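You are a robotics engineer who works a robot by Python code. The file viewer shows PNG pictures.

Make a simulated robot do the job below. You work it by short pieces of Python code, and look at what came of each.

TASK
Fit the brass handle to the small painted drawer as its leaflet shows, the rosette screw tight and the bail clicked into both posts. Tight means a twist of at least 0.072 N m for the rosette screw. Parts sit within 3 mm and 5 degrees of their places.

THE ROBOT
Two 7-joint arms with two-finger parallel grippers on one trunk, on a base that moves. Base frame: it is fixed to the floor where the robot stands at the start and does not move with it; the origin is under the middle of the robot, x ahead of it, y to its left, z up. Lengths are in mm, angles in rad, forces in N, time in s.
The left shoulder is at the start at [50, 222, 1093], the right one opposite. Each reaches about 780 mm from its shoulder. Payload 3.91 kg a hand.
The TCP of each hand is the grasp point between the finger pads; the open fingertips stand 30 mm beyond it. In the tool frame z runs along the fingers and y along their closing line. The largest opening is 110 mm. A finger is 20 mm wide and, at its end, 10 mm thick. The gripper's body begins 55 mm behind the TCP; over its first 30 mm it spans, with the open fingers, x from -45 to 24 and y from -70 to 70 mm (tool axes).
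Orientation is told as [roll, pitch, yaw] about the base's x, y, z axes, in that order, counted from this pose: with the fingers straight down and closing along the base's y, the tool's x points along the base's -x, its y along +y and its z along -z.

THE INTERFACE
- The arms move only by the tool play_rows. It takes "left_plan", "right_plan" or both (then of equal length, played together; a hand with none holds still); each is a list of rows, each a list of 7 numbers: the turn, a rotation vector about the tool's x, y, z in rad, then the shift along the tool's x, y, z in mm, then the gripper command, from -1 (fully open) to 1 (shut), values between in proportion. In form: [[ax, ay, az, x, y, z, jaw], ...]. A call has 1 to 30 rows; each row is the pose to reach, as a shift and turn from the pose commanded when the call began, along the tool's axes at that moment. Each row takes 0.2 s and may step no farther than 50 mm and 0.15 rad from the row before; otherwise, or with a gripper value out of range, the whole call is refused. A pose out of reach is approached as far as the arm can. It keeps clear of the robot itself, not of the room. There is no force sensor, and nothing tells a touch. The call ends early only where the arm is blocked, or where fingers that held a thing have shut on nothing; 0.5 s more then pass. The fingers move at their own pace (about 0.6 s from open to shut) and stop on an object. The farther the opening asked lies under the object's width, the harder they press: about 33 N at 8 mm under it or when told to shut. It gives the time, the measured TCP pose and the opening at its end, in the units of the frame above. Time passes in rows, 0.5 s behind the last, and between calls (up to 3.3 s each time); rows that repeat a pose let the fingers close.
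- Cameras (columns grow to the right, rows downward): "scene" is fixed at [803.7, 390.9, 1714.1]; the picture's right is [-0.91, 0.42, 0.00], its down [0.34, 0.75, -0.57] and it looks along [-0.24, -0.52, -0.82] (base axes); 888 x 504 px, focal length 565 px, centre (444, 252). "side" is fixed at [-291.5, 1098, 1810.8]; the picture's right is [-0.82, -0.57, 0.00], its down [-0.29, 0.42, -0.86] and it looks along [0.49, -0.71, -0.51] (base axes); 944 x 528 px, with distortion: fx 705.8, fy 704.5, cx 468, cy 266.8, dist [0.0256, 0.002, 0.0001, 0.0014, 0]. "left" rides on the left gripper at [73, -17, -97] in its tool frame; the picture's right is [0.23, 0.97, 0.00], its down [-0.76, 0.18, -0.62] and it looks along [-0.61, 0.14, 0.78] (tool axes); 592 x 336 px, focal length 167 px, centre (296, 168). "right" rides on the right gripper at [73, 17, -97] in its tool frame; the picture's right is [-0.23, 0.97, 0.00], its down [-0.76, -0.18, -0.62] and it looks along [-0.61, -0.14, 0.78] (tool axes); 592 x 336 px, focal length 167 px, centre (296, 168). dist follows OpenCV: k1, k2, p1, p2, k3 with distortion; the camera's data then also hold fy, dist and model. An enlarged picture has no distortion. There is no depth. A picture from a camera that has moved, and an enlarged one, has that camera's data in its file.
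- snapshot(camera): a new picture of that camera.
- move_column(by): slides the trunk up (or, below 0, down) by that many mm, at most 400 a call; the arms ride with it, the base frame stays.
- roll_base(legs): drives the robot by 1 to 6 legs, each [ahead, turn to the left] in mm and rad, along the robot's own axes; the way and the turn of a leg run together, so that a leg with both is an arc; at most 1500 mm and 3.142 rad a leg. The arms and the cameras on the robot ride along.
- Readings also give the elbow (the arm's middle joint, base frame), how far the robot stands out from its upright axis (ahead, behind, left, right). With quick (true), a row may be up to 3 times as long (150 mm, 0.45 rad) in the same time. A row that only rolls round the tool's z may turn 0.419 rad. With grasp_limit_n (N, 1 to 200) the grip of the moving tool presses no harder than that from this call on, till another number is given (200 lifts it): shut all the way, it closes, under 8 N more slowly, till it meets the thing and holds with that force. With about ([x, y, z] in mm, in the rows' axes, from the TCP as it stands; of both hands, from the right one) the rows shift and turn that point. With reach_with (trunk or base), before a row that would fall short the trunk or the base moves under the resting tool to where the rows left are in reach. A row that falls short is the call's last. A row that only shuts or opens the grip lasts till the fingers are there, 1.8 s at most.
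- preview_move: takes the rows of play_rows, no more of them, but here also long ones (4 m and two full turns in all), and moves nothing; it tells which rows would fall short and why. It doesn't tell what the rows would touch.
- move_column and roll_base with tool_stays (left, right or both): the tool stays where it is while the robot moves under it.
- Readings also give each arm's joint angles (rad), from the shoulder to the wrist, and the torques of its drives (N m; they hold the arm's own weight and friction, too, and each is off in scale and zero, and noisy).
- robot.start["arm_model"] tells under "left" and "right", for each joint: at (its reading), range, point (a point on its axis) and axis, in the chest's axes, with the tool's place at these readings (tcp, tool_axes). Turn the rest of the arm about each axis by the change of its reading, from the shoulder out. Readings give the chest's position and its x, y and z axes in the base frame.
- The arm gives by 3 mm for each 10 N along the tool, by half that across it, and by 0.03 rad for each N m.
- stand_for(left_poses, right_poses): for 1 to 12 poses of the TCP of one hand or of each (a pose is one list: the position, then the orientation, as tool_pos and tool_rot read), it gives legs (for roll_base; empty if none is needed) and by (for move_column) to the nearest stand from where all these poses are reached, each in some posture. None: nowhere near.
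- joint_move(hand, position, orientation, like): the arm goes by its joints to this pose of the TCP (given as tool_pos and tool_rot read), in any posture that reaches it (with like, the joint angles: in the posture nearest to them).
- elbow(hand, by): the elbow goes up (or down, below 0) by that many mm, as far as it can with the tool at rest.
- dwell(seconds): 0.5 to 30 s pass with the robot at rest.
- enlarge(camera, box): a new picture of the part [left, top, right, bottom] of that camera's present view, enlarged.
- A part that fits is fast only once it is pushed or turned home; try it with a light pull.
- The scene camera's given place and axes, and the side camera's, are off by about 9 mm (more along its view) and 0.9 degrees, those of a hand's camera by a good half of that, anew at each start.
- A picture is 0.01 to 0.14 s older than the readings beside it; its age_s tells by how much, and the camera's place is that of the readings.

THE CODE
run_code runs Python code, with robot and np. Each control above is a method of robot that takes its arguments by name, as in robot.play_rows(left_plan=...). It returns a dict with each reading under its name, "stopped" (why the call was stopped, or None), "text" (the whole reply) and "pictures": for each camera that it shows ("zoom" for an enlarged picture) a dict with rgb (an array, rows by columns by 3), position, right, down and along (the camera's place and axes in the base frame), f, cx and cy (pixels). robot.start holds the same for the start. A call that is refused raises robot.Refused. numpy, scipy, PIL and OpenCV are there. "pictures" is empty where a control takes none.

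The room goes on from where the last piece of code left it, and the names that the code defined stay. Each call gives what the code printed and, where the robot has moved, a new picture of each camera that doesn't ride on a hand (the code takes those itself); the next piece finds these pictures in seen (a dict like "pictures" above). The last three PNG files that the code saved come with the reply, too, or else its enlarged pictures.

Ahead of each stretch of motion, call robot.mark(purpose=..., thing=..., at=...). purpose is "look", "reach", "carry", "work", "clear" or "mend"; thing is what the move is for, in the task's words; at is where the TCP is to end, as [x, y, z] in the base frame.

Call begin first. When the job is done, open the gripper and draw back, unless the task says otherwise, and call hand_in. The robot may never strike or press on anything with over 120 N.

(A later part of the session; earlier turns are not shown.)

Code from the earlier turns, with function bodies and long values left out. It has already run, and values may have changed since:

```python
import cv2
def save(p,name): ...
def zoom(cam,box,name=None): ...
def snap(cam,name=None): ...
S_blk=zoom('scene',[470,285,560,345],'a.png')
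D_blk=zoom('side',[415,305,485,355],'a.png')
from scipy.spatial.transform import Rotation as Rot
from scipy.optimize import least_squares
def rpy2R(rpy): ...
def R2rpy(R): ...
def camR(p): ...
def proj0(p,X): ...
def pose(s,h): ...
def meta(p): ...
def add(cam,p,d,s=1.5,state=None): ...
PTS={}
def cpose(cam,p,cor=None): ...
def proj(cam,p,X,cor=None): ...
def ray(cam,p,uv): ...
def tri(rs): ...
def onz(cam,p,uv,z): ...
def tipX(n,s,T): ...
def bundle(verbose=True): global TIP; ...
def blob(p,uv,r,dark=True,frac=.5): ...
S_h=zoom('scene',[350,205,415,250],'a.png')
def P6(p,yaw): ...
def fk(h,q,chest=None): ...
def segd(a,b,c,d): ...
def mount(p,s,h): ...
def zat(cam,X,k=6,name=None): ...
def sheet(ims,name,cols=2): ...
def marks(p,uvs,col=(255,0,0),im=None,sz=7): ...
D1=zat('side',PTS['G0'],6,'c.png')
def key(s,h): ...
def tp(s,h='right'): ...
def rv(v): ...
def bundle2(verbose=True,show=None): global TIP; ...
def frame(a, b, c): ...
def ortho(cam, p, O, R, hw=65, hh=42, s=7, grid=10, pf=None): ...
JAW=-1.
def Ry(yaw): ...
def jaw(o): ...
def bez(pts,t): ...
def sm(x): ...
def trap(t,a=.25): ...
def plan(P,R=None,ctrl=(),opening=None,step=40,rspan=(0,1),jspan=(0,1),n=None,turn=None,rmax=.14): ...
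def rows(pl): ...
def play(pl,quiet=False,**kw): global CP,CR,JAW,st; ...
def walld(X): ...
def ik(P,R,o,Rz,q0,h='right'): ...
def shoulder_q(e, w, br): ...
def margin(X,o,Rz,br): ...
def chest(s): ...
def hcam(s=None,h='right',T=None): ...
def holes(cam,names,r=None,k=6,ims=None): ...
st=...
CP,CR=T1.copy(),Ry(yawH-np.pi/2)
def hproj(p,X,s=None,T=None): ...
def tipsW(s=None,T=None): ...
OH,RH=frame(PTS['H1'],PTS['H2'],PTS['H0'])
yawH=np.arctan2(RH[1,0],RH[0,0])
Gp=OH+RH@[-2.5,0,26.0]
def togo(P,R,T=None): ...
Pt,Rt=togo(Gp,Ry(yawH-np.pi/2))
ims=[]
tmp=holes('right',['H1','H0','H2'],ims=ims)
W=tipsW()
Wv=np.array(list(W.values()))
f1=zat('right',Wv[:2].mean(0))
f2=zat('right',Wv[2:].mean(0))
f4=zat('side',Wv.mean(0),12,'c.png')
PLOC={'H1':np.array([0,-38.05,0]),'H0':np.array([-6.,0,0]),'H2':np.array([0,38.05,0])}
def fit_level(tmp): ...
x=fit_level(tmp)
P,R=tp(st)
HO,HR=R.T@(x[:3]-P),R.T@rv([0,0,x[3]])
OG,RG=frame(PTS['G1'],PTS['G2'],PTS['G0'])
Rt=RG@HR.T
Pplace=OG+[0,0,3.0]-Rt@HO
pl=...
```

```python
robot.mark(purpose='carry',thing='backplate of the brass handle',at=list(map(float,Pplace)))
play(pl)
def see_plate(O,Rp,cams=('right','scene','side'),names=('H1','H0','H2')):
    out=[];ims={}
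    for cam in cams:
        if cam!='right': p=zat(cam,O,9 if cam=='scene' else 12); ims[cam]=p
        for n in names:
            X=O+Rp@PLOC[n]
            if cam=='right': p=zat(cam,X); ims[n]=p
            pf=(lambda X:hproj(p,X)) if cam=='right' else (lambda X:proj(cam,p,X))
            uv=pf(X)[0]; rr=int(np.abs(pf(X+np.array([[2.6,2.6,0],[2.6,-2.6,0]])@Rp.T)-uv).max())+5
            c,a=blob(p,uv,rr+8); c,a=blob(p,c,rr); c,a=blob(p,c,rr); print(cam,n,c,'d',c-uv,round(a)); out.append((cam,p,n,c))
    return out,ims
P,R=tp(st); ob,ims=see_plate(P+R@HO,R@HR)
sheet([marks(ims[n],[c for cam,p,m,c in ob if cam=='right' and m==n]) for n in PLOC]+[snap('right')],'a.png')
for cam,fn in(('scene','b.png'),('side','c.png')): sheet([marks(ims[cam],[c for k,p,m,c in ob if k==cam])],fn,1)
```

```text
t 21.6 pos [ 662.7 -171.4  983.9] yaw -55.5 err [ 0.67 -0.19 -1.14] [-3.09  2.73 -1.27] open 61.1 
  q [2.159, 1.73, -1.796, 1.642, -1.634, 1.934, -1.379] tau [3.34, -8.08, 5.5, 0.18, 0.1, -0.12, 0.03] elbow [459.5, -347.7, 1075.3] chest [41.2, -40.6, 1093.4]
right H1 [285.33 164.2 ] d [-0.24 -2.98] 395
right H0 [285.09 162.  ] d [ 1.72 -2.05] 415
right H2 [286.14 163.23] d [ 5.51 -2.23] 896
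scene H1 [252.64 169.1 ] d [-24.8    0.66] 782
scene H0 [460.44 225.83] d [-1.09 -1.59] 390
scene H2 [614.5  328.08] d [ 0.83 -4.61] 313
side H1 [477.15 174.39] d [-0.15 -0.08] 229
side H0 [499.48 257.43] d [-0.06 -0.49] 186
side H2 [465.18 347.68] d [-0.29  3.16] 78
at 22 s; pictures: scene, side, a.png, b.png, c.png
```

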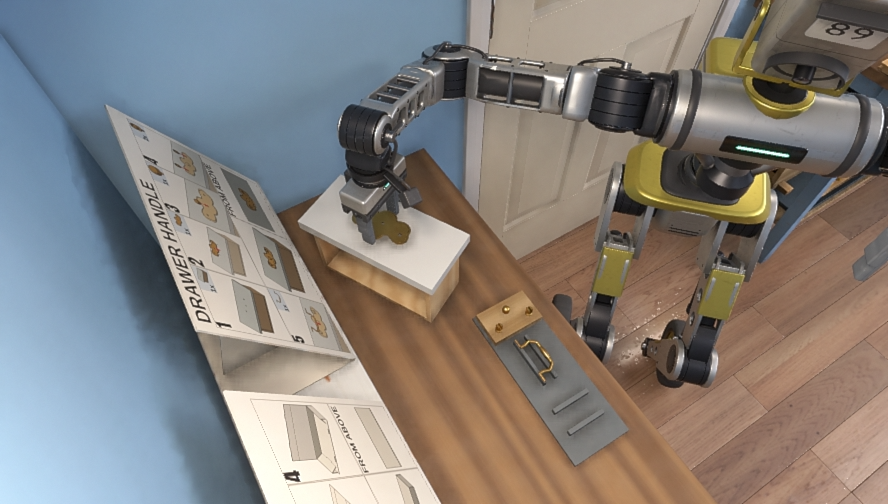

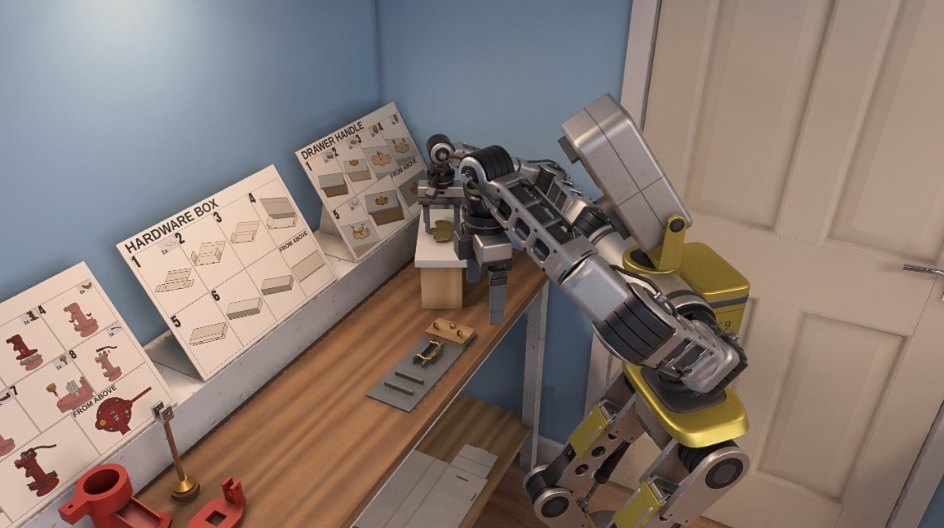

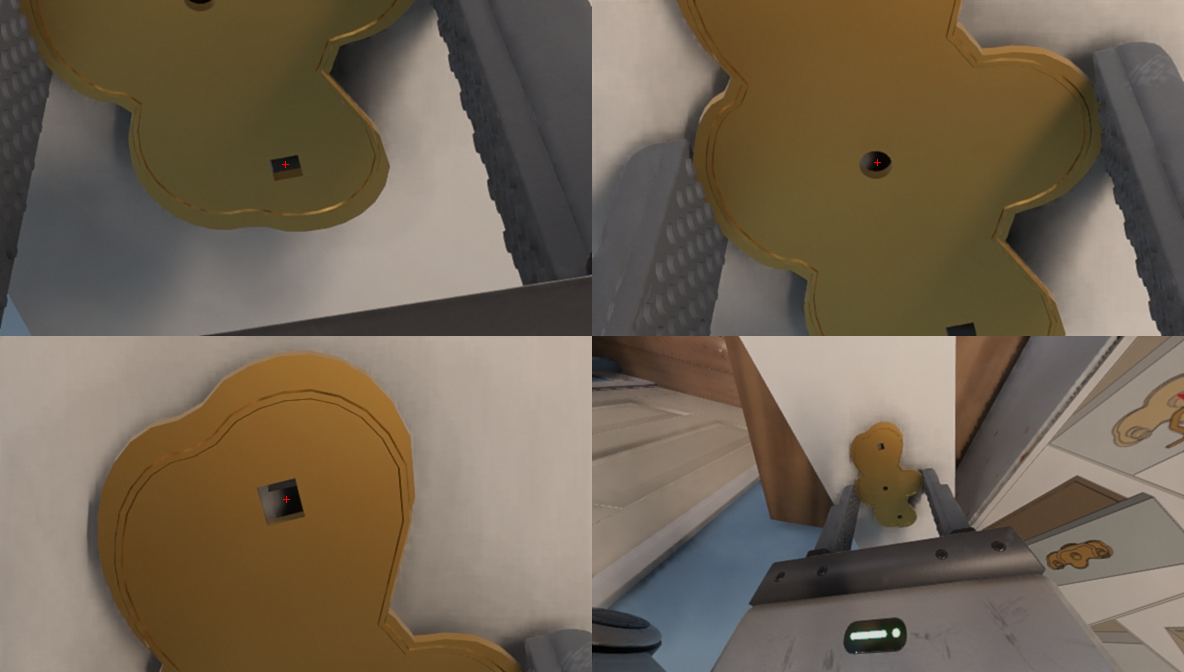

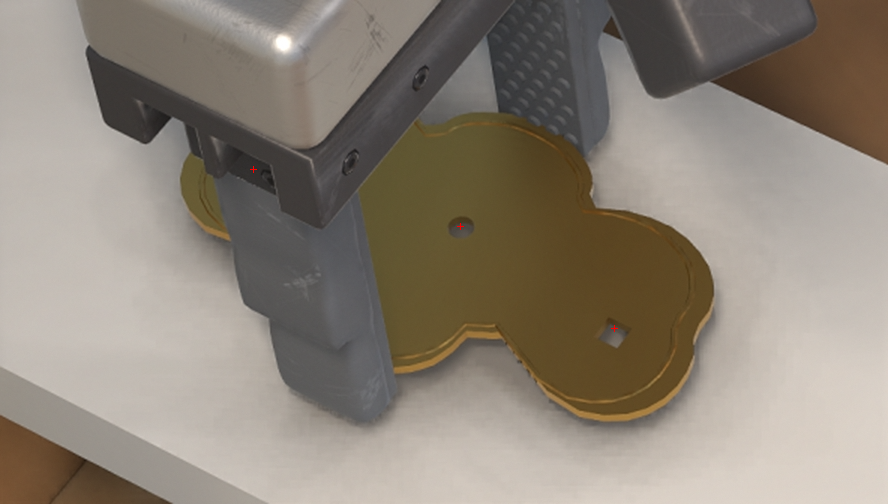

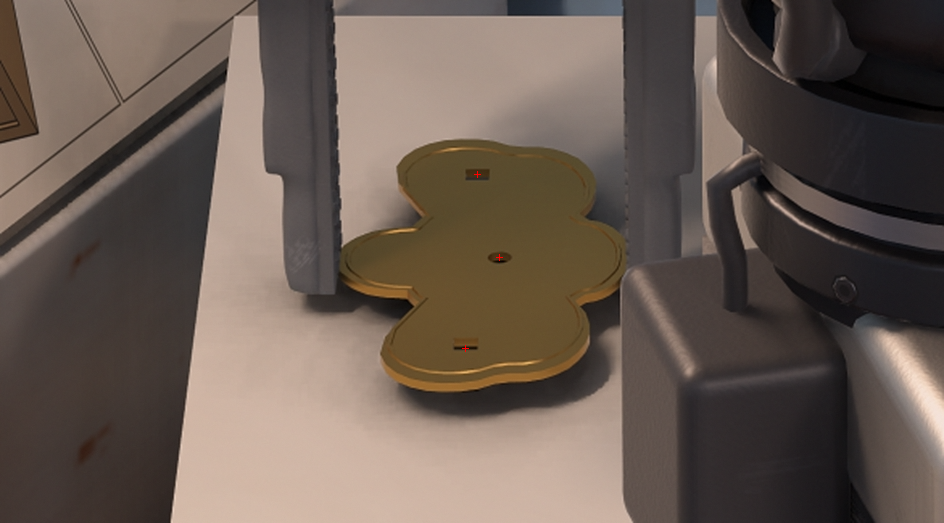

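```python
from scipy.ndimage import map_coordinates, gaussian_filter
def outline(n,hs=2.55):
    if n.endswith('0'):
        a=np.linspace(0,2*np.pi,40,endpoint=False); N=np.stack([np.cos(a),np.sin(a),0*a],1); return N*2.5,N
    t=np.linspace(-.8,.8,10)*hs; P=[];N=[]
    for d in([1,0,0],[0,1,0],[-1,0,0],[0,-1,0]):
        d=np.array(d,float); e=np.cross([0,0,1],d); P+=[d*hs+e*x for x in t]; N+=[d]*10
    return np.array(P),np.array(N)
def PF(cam,p): return (lambda X:hproj(p,X)) if cam=='right' else (lambda X:proj(cam,p,X))
def edgefit(cam,p,X,Rp,n,rad=8):
    pf=PF(cam,p); P,N=outline(n); uv=pf(X+P@Rp.T); tg=pf(X+(P+.1*np.cross([0,0,1],N))@Rp.T)-uv; tg/=np.linalg.norm(tg,axis=1)[:,None]; nn=np.stack([tg[:,1],-tg[:,0]],1)
    im=gaussian_filter(np.asarray(p['rgb']).astype(float),(.7,.7,0))
    def sc(d):
        a=uv+d+nn*.8;b=uv+d-nn*.8
        g=np.stack([map_coordinates(im[...,k],a.T[::-1],order=1)-map_coordinates(im[...,k],b.T[::-1],order=1) for k in range(3)],1)
        return np.sqrt(np.linalg.norm(g,axis=1)).mean()
    best=max(((sc(np.array([a,b])),a,b) for a in np.arange(-rad,rad+.1,1) for b in np.arange(-rad,rad+.1,1)))
    best=max(((sc(np.array([a,b])),a,b) for a in best[1]+np.arange(-1,1.1,.2) for b in best[2]+np.arange(-1,1.1,.2)))
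    d=np.array(best[1:]); c=pf(X)[0]+d
    k=5;h=32; M=np.array([[k,0,k*(h-c[0])],[0,k,k*(h-c[1])]]); v=cv2.warpAffine(np.asarray(p['rgb']).astype(np.uint8),M,(2*h*k,2*h*k),flags=cv2.INTER_CUBIC)
    v=np.clip(v*1.5,0,255).astype(np.uint8)
    for q in (uv+d-c+h)*k: cv2.circle(v,(int(round(q[0])),int(round(q[1]))),1,(0,255,255),-1)
    return c,d,v
def see_plate(O,Rp,skip=(),rad=8):
    out=[];vs=[]
    for cam in('right','scene','side'):
        if cam in skip: continue
        if cam!='right': p=zat(cam,O,9 if cam=='scene' else 12)
        for n in PLOC:
            if (cam,n) in skip: continue
            X=O+Rp@PLOC[n]
            if cam=='right': p=zat(cam,X)
            c,d,v=edgefit(cam,p,X,Rp,n,rad); print(cam,n,d); out.append((cam,p,n,c)); vs.append(v)
    sheet(vs,'a.png',3); return out
P,R=tp(st); ob=see_plate(P+R@HO,R@HR,skip=[('scene','H1')])
def fit_plate(ob,O,Rp,cams=('scene','side'),zfix=None):
    def f(x):
        r=[PF(cam,p)(x[:3]+rv(x[3:])@Rp@PLOC[n])[0]-c for cam,p,n,c in ob if cam in cams]+[x[3:5]/.01]
        if zfix is not None: r.append([(x[2]-zfix)/.1])
        return np.concatenate(r)
    s=least_squares(f,np.r_[O,0,0,0]); O2,R2=s.x[:3],rv(s.x[3:])@Rp
    print('res',s.fun,'\noffset in drawer axes',RG.T@(O2-OG),'rot deg',np.degrees(Rot.from_matrix(RG.T@R2).as_rotvec())); return O2,R2
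O2,R2=fit_plate(ob,P+R@HO,R@HR); print('by readings',RG.T@(P+R@HO-OG))
# the drawer's own holes by the same method
obG=[(cam,p,n,edgefit(cam,p,OG+RG@PLOC[n],RG,n,3)[0]) for cam,p in(('scene',S_h),('side',D1)) for n in PLOC]
OG2,RG2=fit_plate(obG,OG,RG)
```

```text
right H1 [0.4 0.4]
right H0 [-0.2  0.6]
right H2 [-0.2  0.4]
scene H0 [-0.8 -0.6]
scene H2 [-1.  -0.6]
side H1 [-0.2 -0.2]
side H0 [-0.4 -0.8]
side H2 [-0.  -1.2]
res [-0.09  0.14  0.09 -0.15 -0.02 -0.16  0.2   0.06 -0.19  0.1   0.16  0.16] 
offset in drawer axes [ 0.38 -0.73  9.94] rot deg [ 0.07  0.25 -0.06]
by readings [ 0.33 -0.57  9.85]
res [-0.37  0.78  0.7  -0.75 -0.4   0.96  0.54 -0.56  0.5  -0.67  1.05 -0.68  0.29 -0.08] 
offset in drawer axes [-0.04 -0.18  0.25] rot deg [ 0.11 -0.13 -0.16]
at 22 s; pictures: a.png
```

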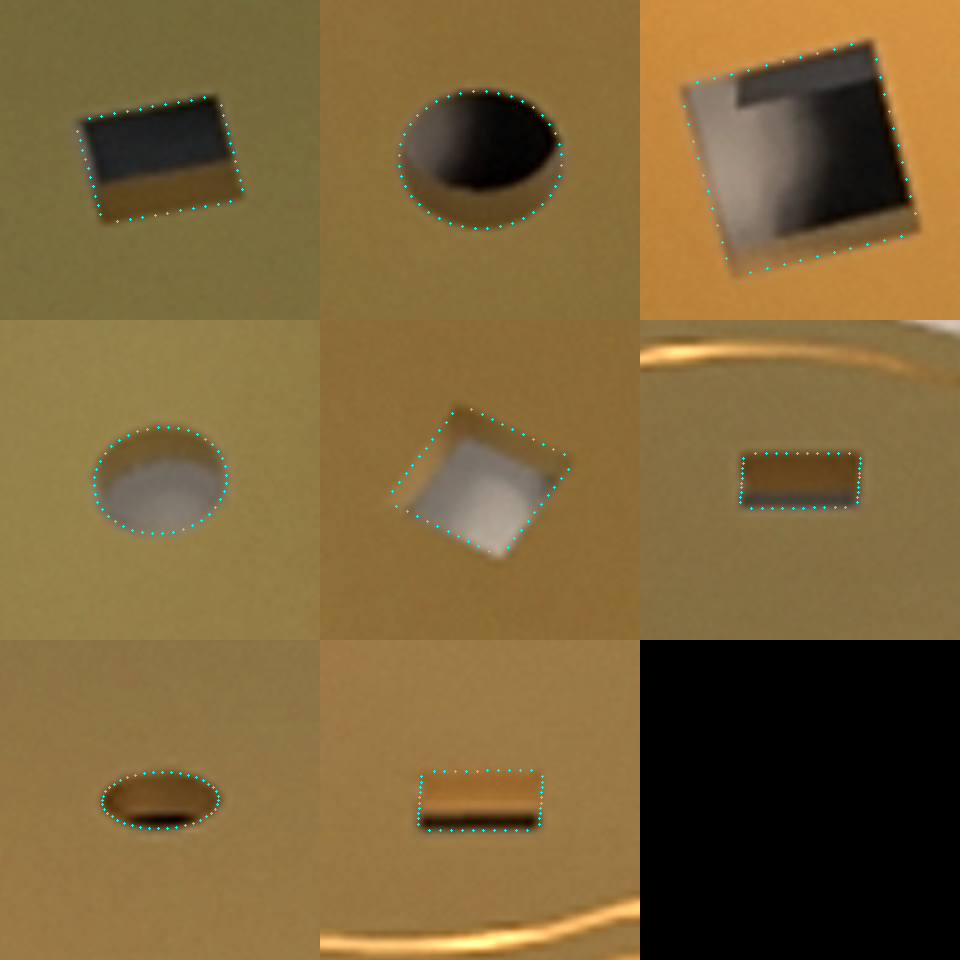

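```python
OGm=(OG+OG2)/2; RGm=rv([0,0,np.radians(-.08)])@RG
dR=RGm@R2.T; dP=OGm+[0,0,3.2]-O2
Pt=CP+dP+(np.eye(3)-dR)@(R@HO); Rt=dR@CR; print(dP)
play(plan(Pt,Rt,n=3))
P,R=tp(st); ob=see_plate(P+R@HO,R@HR,skip=[('scene','H1')]); O2,R2=fit_plate(ob,P+R@HO,R@HR); print('by readings',RG.T@(P+R@HO-OG))
zat('side',OG,12,'b.png');
```

```text
[-0.69  0.3  -6.61]
t 22.5 pos [ 662.2 -170.6  978.6] yaw -55.5 err [0.98 0.35 0.18] [ 4.12  3.32 -1.03] open 61.1 
  q [2.15, 1.74, -1.803, 1.655, -1.632, 1.911, -1.375] tau [2.99, -7.56, 5.12, 0.68, 0.17, 0.17, 0.0] elbow [456.8, -351.5, 1071.3] chest [41.2, -40.6, 1093.5]
right H1 [0.4 0.4]
right H0 [-0.2  0.6]
right H2 [-0.2  0.6]
scene H0 [2.  1.4]
scene H2 [2.  1.4]
side H1 [-0.8  1.4]
side H0 [-0.8  1.2]
side H2 [-0.6  1.6]
res [-0.1   0.23  0.08  0.16  0.03 -0.13  0.18  0.08  0.12 -0.25 -0.03  0.05] 
offset in drawer axes [0.71 1.02 4.53] rot deg [ 0.23 -0.19 -0.02]
by readings [0.59 0.51 4.57]
at 22 s; pictures: scene, side, a.png, b.png
```

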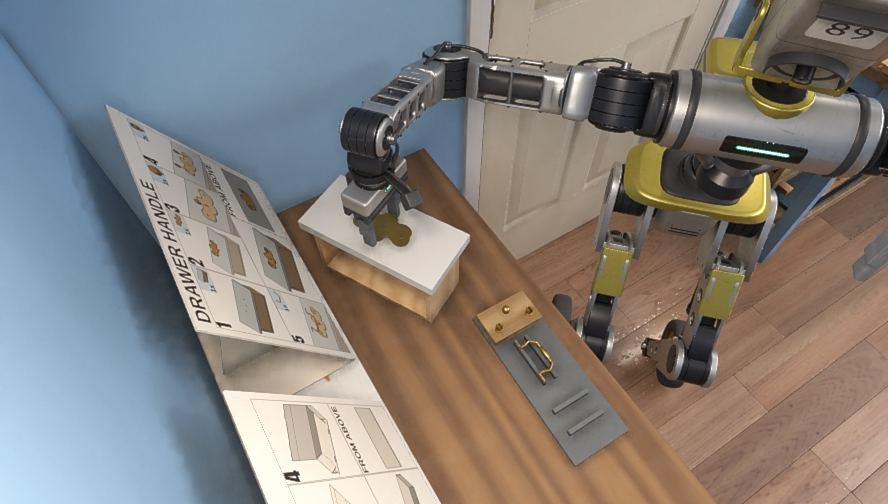

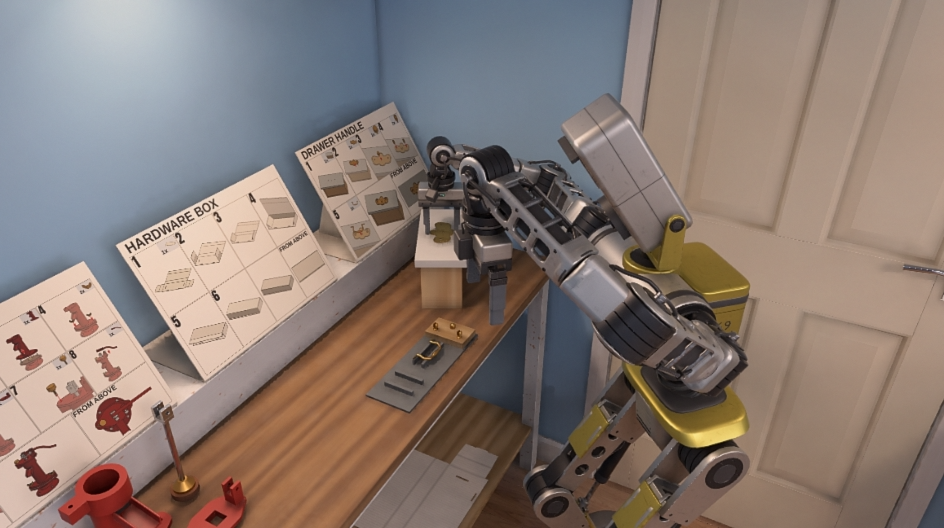

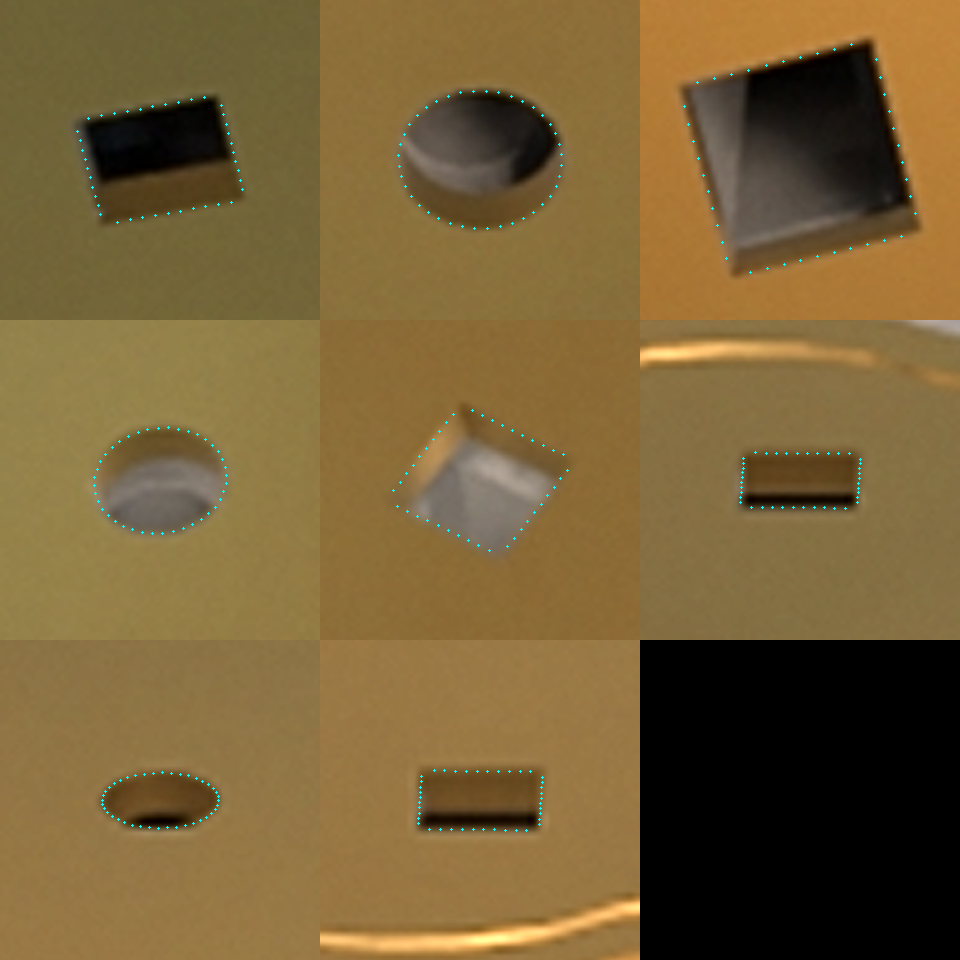

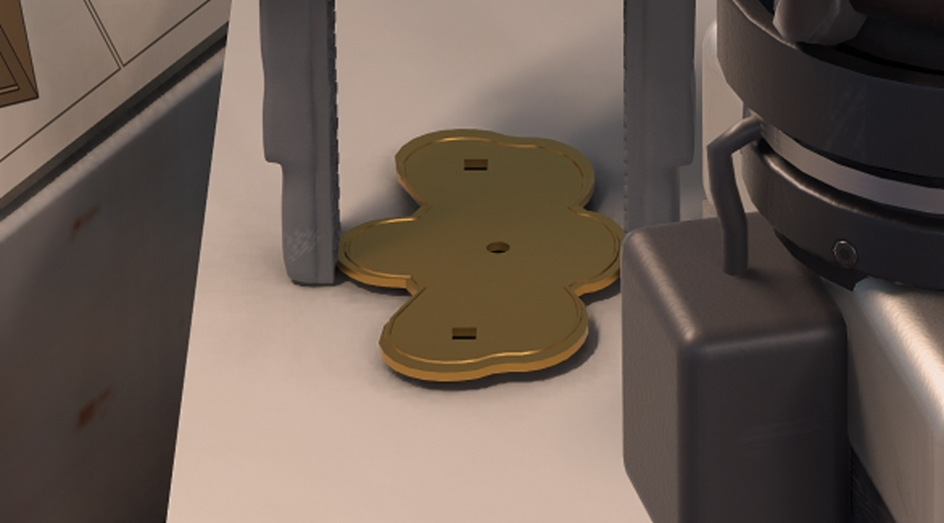

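```python
dP=OGm+[0,0,3.3]-O2; print(dP)
play(plan(CP+dP,n=2))
P,R=tp(st); ob=see_plate(P+R@HO,R@HR,skip=[('scene','H1')]); O2,R2=fit_plate(ob,P+R@HO,R@HR); print('by readings',RG.T@(P+R@HO-OG))
```

```text
[ 0.03 -1.33 -1.11]
t 23.0 pos [ 661.7 -170.9  978.7] yaw -55.5 err [0.45 1.38 1.38] [ 4.12  3.32 -1.03] open 61.1 
  q [2.149, 1.742, -1.801, 1.656, -1.632, 1.911, -1.377] tau [2.01, -4.91, 4.22, 0.51, -0.07, 0.54, -0.04] elbow [457.7, -350.2, 1071.6] chest [41.0, -40.2, 1093.5]
right H1 [0.4 0.4]
right H0 [-0.   0.6]
right H2 [-0.2  0.6]
scene H0 [1.6 1.6]
scene H2 [2.  1.8]
side H1 [-1.2  1.4]
side H0 [-1.2  1.4]
side H2 [-0.6  1.8]
res [ 0.02  0.34 -0.04  0.03 -0.04 -0.11  0.3   0.    0.04 -0.18 -0.1   0.01] 
offset in drawer axes [0.19 1.03 4.58] rot deg [ 0.18 -0.19  0.04]
by readings [0.01 0.54 4.67]
at 23 s; pictures: scene, side, a.png
```

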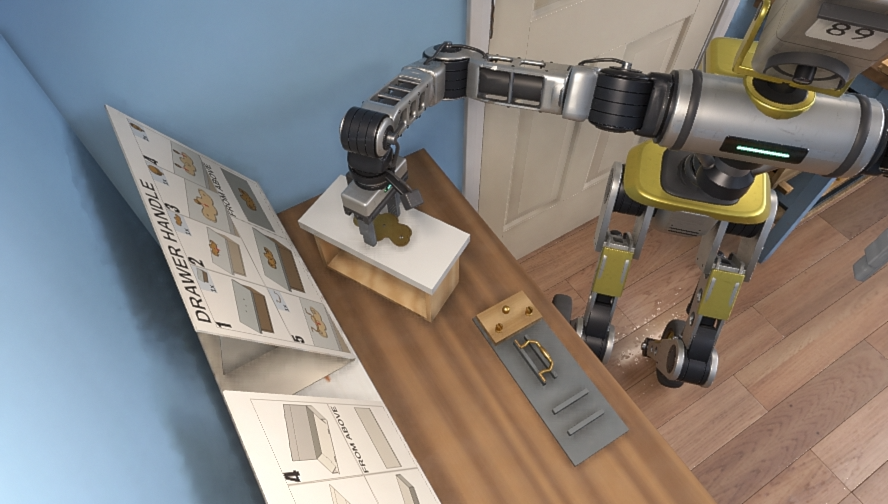

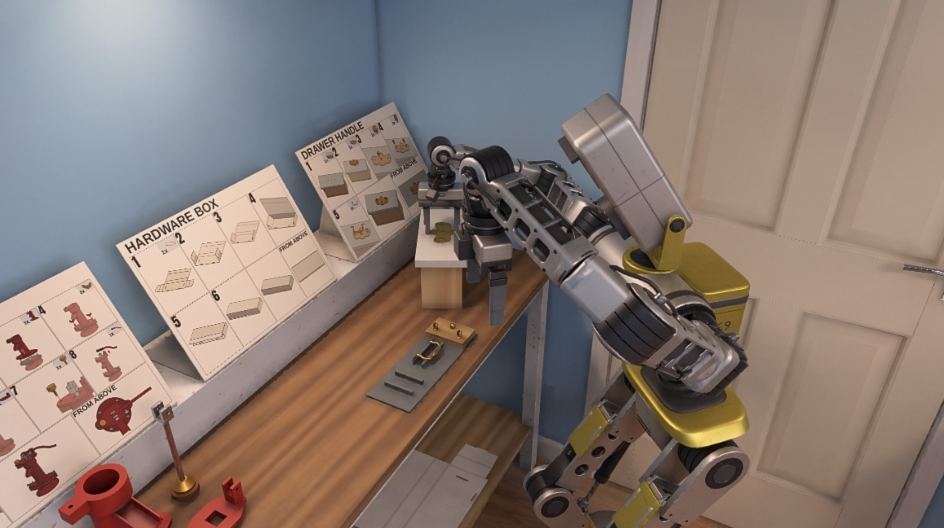

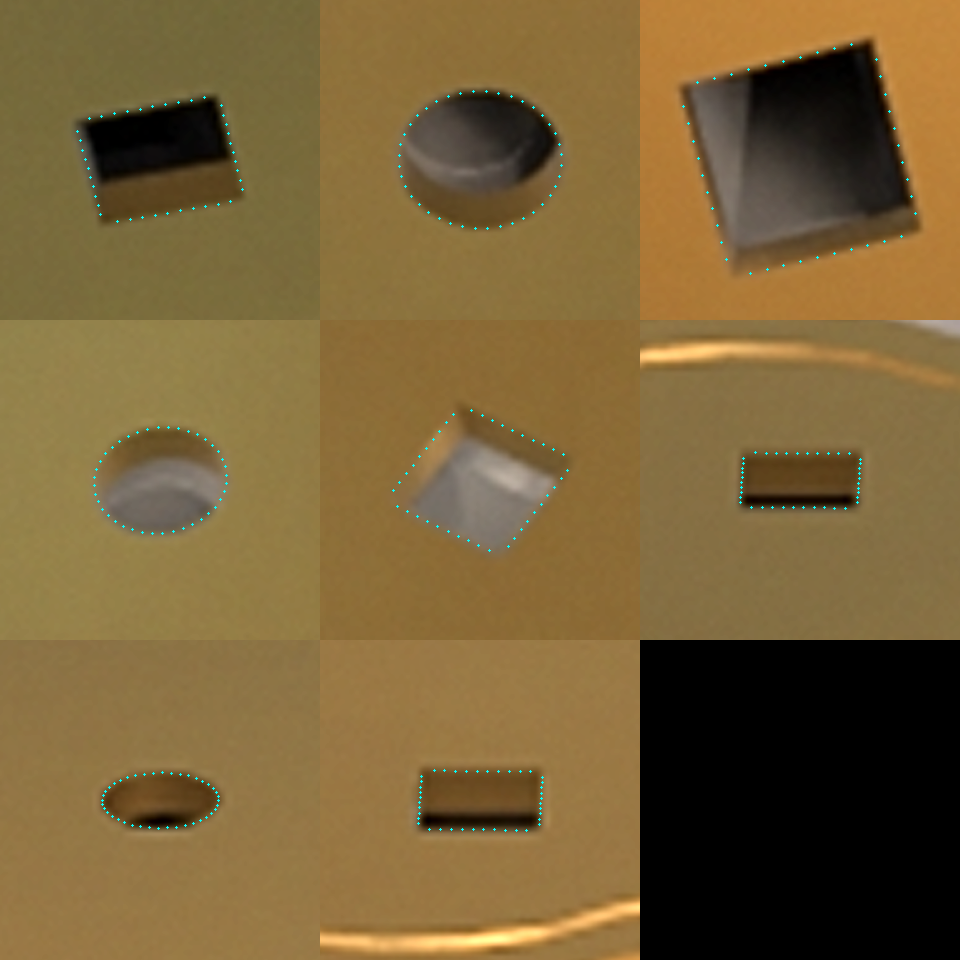

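```python
play(plan(CP+[0,0,1.7]+RG@[0.1,0.3,0],n=2))
P,R=tp(st); ob=see_plate(P+R@HO,R@HR,skip=[('scene','H1')]); O2,R2=fit_plate(ob,P+R@HO,R@HR); print('by readings',RG.T@(P+R@HO-OG))
```

```text
t 23.6 pos [ 659.8 -171.   979.2] yaw -55.7 err [-1.36  0.97  0.18] [ 3.56  4.14 -4.02] open 61.1 
  q [2.149, 1.742, -1.799, 1.655, -1.632, 1.913, -1.377] tau [3.3, -6.57, 5.43, 0.77, 0.1, 0.16, 0.07] elbow [457.7, -350.2, 1071.6] chest [41.1, -40.6, 1093.4]
right H1 [0.4 0.4]
right H0 [-0.2  0.4]
right H2 [-0.   0.6]
scene H0 [-8.8  4.2]
scene H2 [-9.   4.2]
side H1 [-6.4  0.4]
side H0 [-6.4 -0. ]
side H2 [-6.2 -0. ]
res [-0.12  0.37  0.08  0.13  0.09 -0.17  0.19 -0.02  0.14 -0.21  0.05  0.11] 
offset in drawer axes [-0.26  0.36  4.52] rot deg [ 0.29 -0.14 -0.17]
by readings [-1.63  1.53  5.17]
at 24 s; pictures: scene, side, a.png
```

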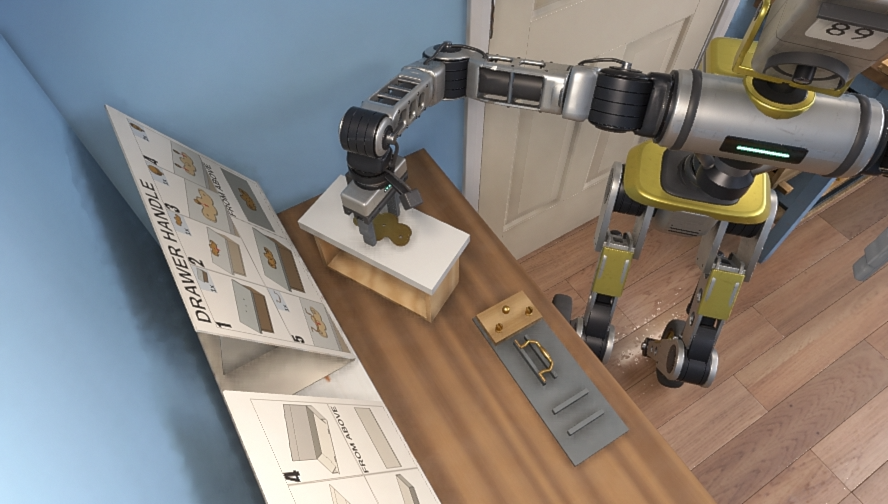

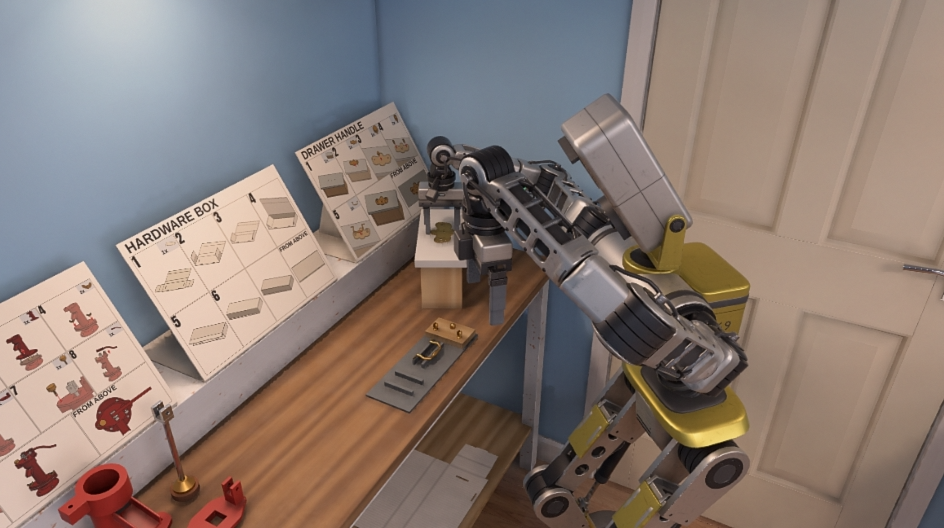

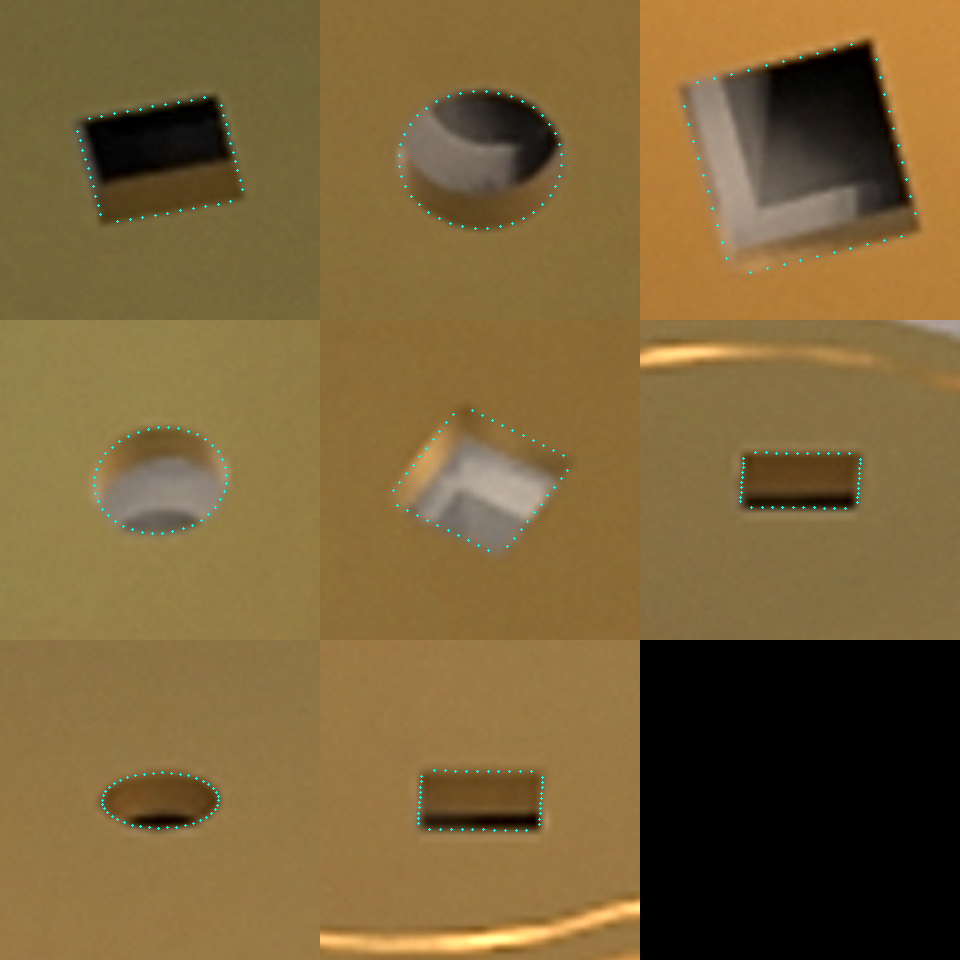

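```python
Pt=CP+RG@[.28,-.28,0.1]
play([(Pt,CR,1.),(Pt,CR,1.),(Pt,CR,jaw(70))])
robot.mark(purpose='clear',thing='backplate of the brass handle',at=list(map(float,CP+[0,0,50])))
ob=see_plate(OG+[0,0,2.1],RG,skip=[('scene','H1')],rad=12); O2,R2=fit_plate(ob,OG+[0,0,2],RG)
```

```text
t 24.5 pos [ 659.4 -171.   979.3] yaw -55.4 err [-2.15  1.04  0.18] [ 0.57 -0.34  0.97] open 70.1 
  q [2.147, 1.744, -1.798, 1.663, -1.637, 1.913, -1.374] tau [3.18, -7.6, 5.53, 0.43, 0.06, 0.1, -0.07] elbow [457.7, -350.2, 1071.6] chest [41.1, -40.6, 1093.4]
right H1 [-10.8  -3.2]
right H0 [-13.   -4.2]
right H2 [-10.6  -7. ]
scene H0 [2.8 0.8]
scene H2 [2.2 0.8]
side H1 [1. 2.]
side H0 [1. 2.]
side H2 [1.2 2.2]
res [-0.3   0.04  0.29  0.05  0.08 -0.02  0.1   0.05 -0.09 -0.09 -0.02  0.  ] 
offset in drawer axes [-0.24  0.37  1.8 ] rot deg [-0.01  0.01 -0.  ]
at 25 s; pictures: scene, side, a.png
```

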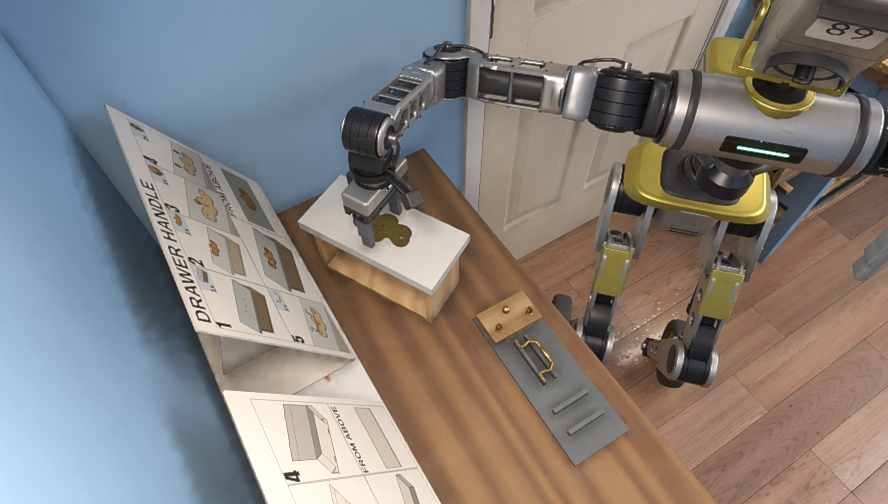

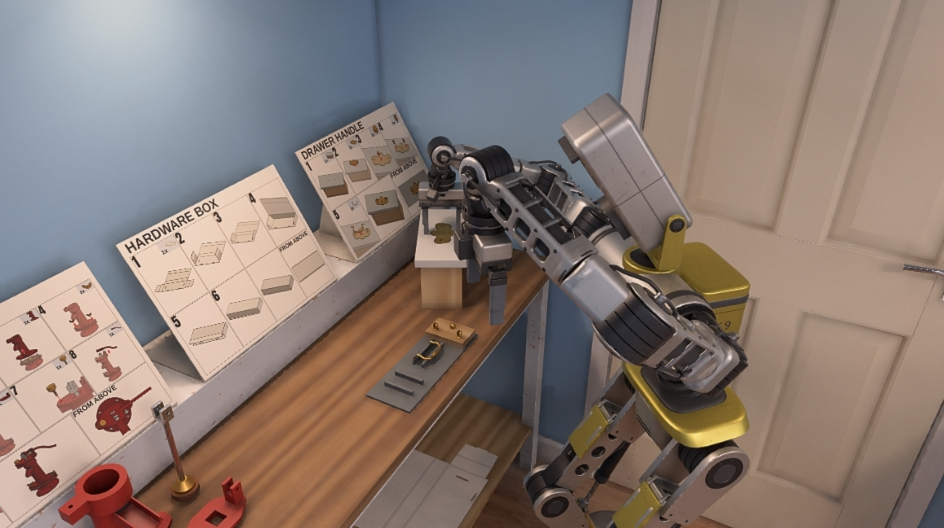

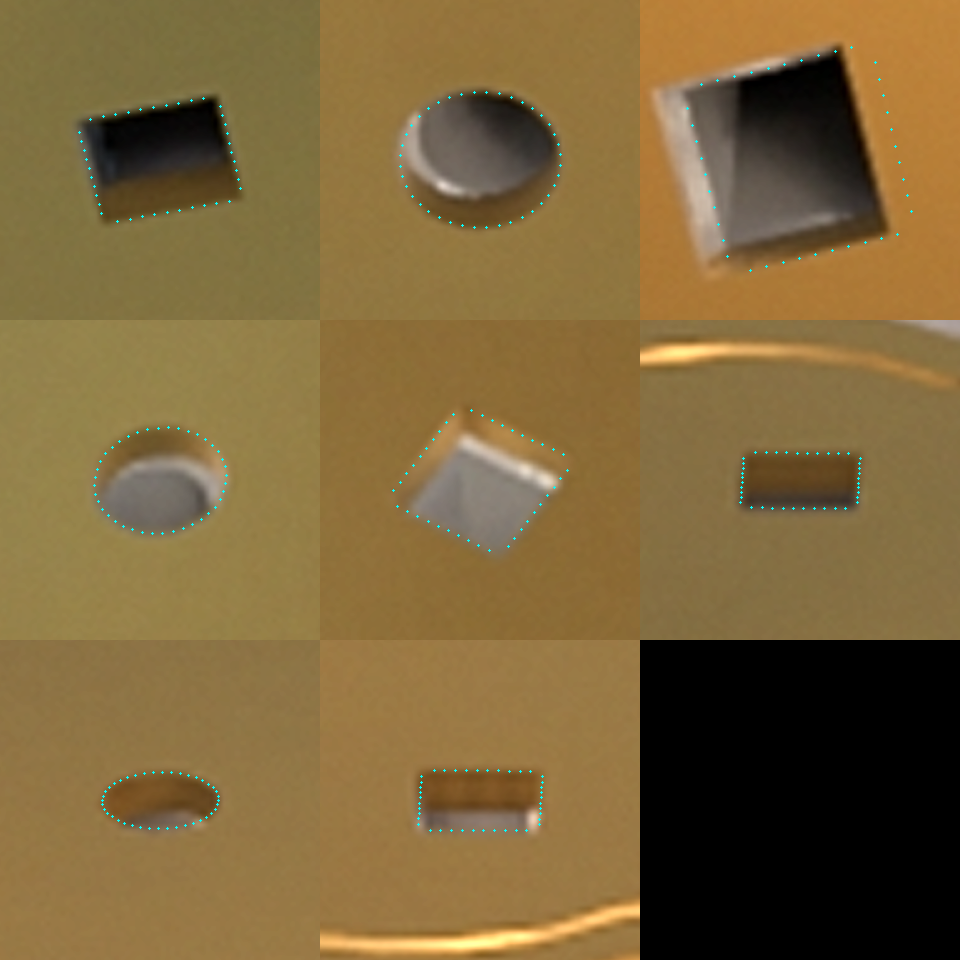

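```python
pS=zat('scene',OG,9); pH=zat('right',OG+RG@PLOC['H2']); pH0=zat('right',OG+RG@PLOC['H0'])
v=[ortho('scene',S_h,OG+RG@PLOC[n],RG,5,5,36,1) for n in PLOC]+[ortho('right',pH,OG+RG@PLOC['H2'],RG,5,5,36,1,pf=lambda X:hproj(pH,X)+[-14,-5]),ortho('right',pH0,OG+RG@PLOC['H0'],RG,5,5,36,1,pf=lambda X:hproj(pH0,X)+[-13,-4]),ortho('scene',pS,OG+RG@PLOC['H2'],RG,5,5,36,1)]
sheet(v,'a.png',3)
Xs=tri([ray('scene',S_blk,(369,207)),ray('side',D_blk,(499.5,219))]); print(Xs,PTS['bA'])
s1=zat('scene',Xs,24); s2=zat('side',Xs,24); sheet([s1,s2],'b.png',1)
for cam,p in(('scene',s1),('side',s2)):
    C,Rc=cpose(cam,p); print(cam,'px/mm',p['f']/((Xs-C)@Rc)[2],proj(cam,p,[Xs,Xs+[0,0,1]]))
```

```text
[505.72   2.87 824.75] [458.32 -22.1  819.72]
scene px/mm 8.938895086279722 [[437.19 253.6 ]
 [437.92 249.34]]
side px/mm 6.645625349109924 [[473.98 260.61]
 [473.92 255.23]]
at 25 s; pictures: a.png, b.png
```

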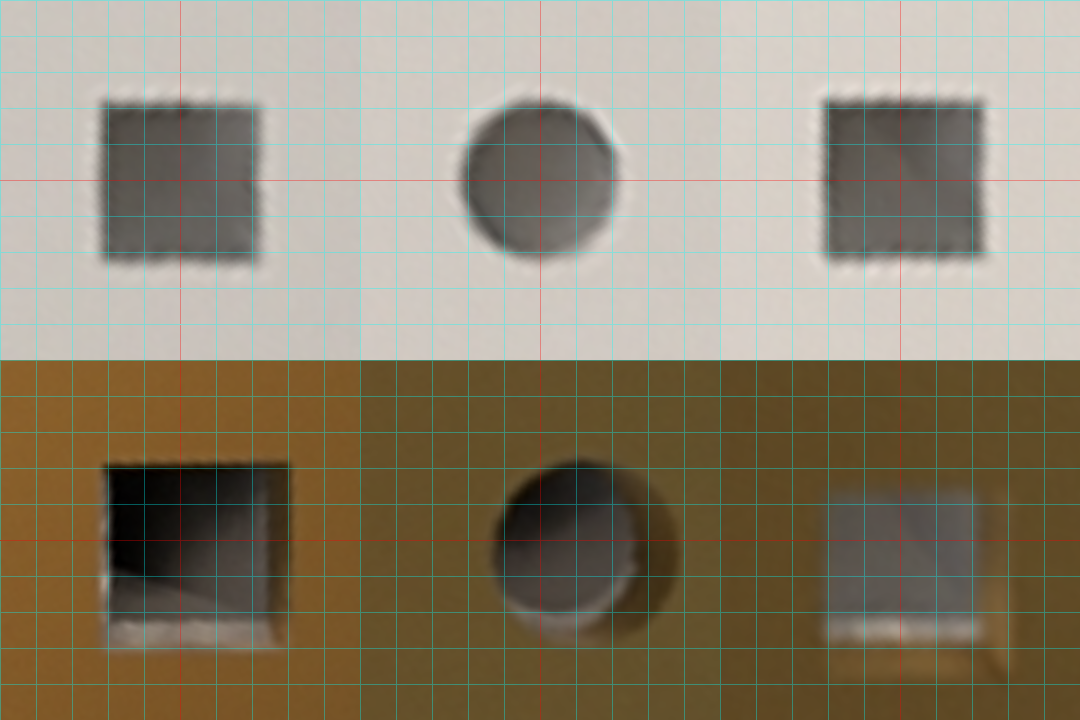

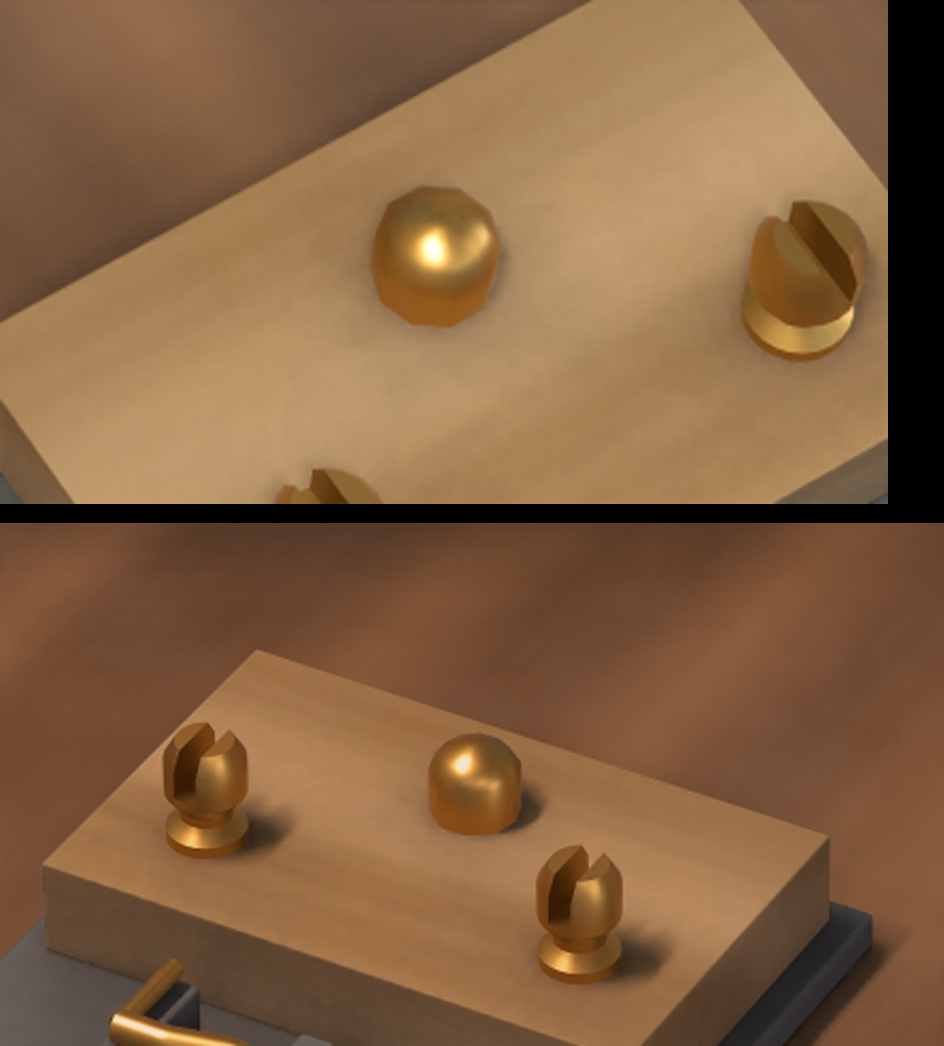

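```python
ZB=np.mean([PTS[n][2] for n in('bA','bB','bC','bD')]); print(ZB)
V=np.array([onz('scene',s1,uv,ZB) for uv in[(376,297),(403,321),(444,327),(480,312)]])
def f(x): return np.concatenate([V[i,:2]-x[:2]-x[3]*np.array([np.cos(x[2]+i*np.pi/5),np.sin(x[2]+i*np.pi/5)]) for i in range(4)])
s=least_squares(f,[505,3,0,7]); print(s.x,np.degrees(s.x[2]),s.fun)
SC=np.array([s.x[0],s.x[1],ZB]); a0=s.x[2]
def ring(c,r,a0=0,n=10): a=a0+np.arange(n+1)*2*np.pi/n; return c+r*np.stack([np.cos(a),np.sin(a),0*a],1)
def over(cam,p,curves,c,k=3,h=90,pf=None,gain=1):
    pf=pf or PF(cam,p); c=pf(c)[0]; M=np.array([[k,0,k*(h-c[0])],[0,k,k*(h-c[1])]]); v=cv2.warpAffine(np.asarray(p['rgb']).astype(np.uint8),M,(int(2*h*k),int(2*h*k)),flags=cv2.INTER_CUBIC)
    v=np.clip(v*float(gain),0,255).astype(np.uint8)
    for C in curves: cv2.polylines(v,[np.round((pf(C)-c+h)*k*16).astype(np.int32)],False,(0,255,255),1,cv2.LINE_AA,4)
    return v
cur=[ring(SC,7,a0),ring(SC+[0,0,9],7,a0),np.array([SC,SC+[0,0,12]])]
sheet([over('scene',s1,cur,SC+[0,0,5]),over('side',s2,cur,SC+[0,0,5])],'a.png')
```

```text
819.7845439145773
[505.71   2.34   0.02   7.23] 1.161994492457181 [-0.04  0.14  0.12 -0.13 -0.   -0.07 -0.08  0.06]
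at 25 s; pictures: a.png
```

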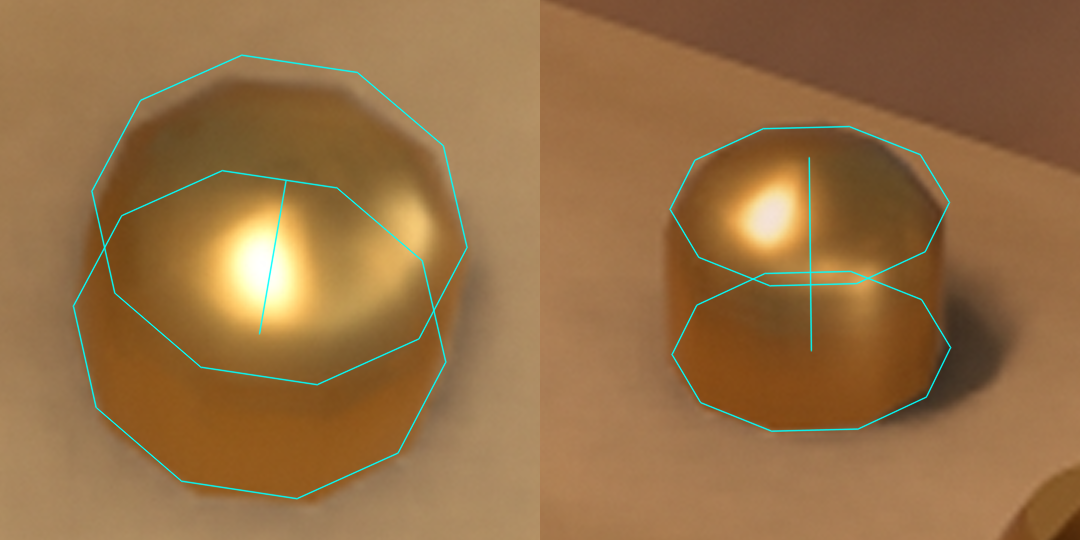

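```python
OP=O2.copy()   # plate as it lies
SC=np.array([505.8,2.6,ZB]); Gs=SC+[0,0,32.8]
pl=plan(Gs+[0,0,16],Ry(np.radians(-30)),ctrl=[CP+[0,0,80],[590,-85,1050],[480,35,1060],[490,25,1010],Gs+[0,0,90]],opening=30,rspan=(.1,.8),jspan=(.15,.7),step=42)
print(len(pl),np.array([p for p,_,_ in pl]).round())
pv=robot.preview_move(right_plan=rows(pl))['text']; print(pv)
def drawer_clear(pl,half=30,below=32):
    m=1e9
    for P,R,j in pl:
        for a in(-10,10):
            for b in(-half,half):
                q=RG.T@(P+R@[a,b,below]-OG); c=RG.T@((PTS['dA']+PTS['dC'])/2-OG); d=np.maximum(np.r_[np.abs(q[:2]-c[:2])-[63,136],q[2]],0); 
                if np.linalg.norm(q[:2])>70: m=min(m,np.linalg.norm(d))
    return m
print(drawer_clear(pl))
```

```text
14 [[ 661. -172.  985.]
 [ 659. -169. 1001.]
 [ 647. -154. 1022.]
 [ 624. -128. 1036.]
 [ 599.  -98. 1042.]
 [ 573.  -69. 1043.]
 [ 547.  -40. 1038.]
 [ 522.  -12. 1024.]
 [ 505.    7.  995.]
 [ 501.    9.  957.]
 [ 503.    6.  919.]
 [ 505.    3.  891.]
 [ 506.    3.  874.]
 [ 506.    3.  869.]]
every row is in reach
56.65409230221701
at 25 s; pictures: scene, side
```

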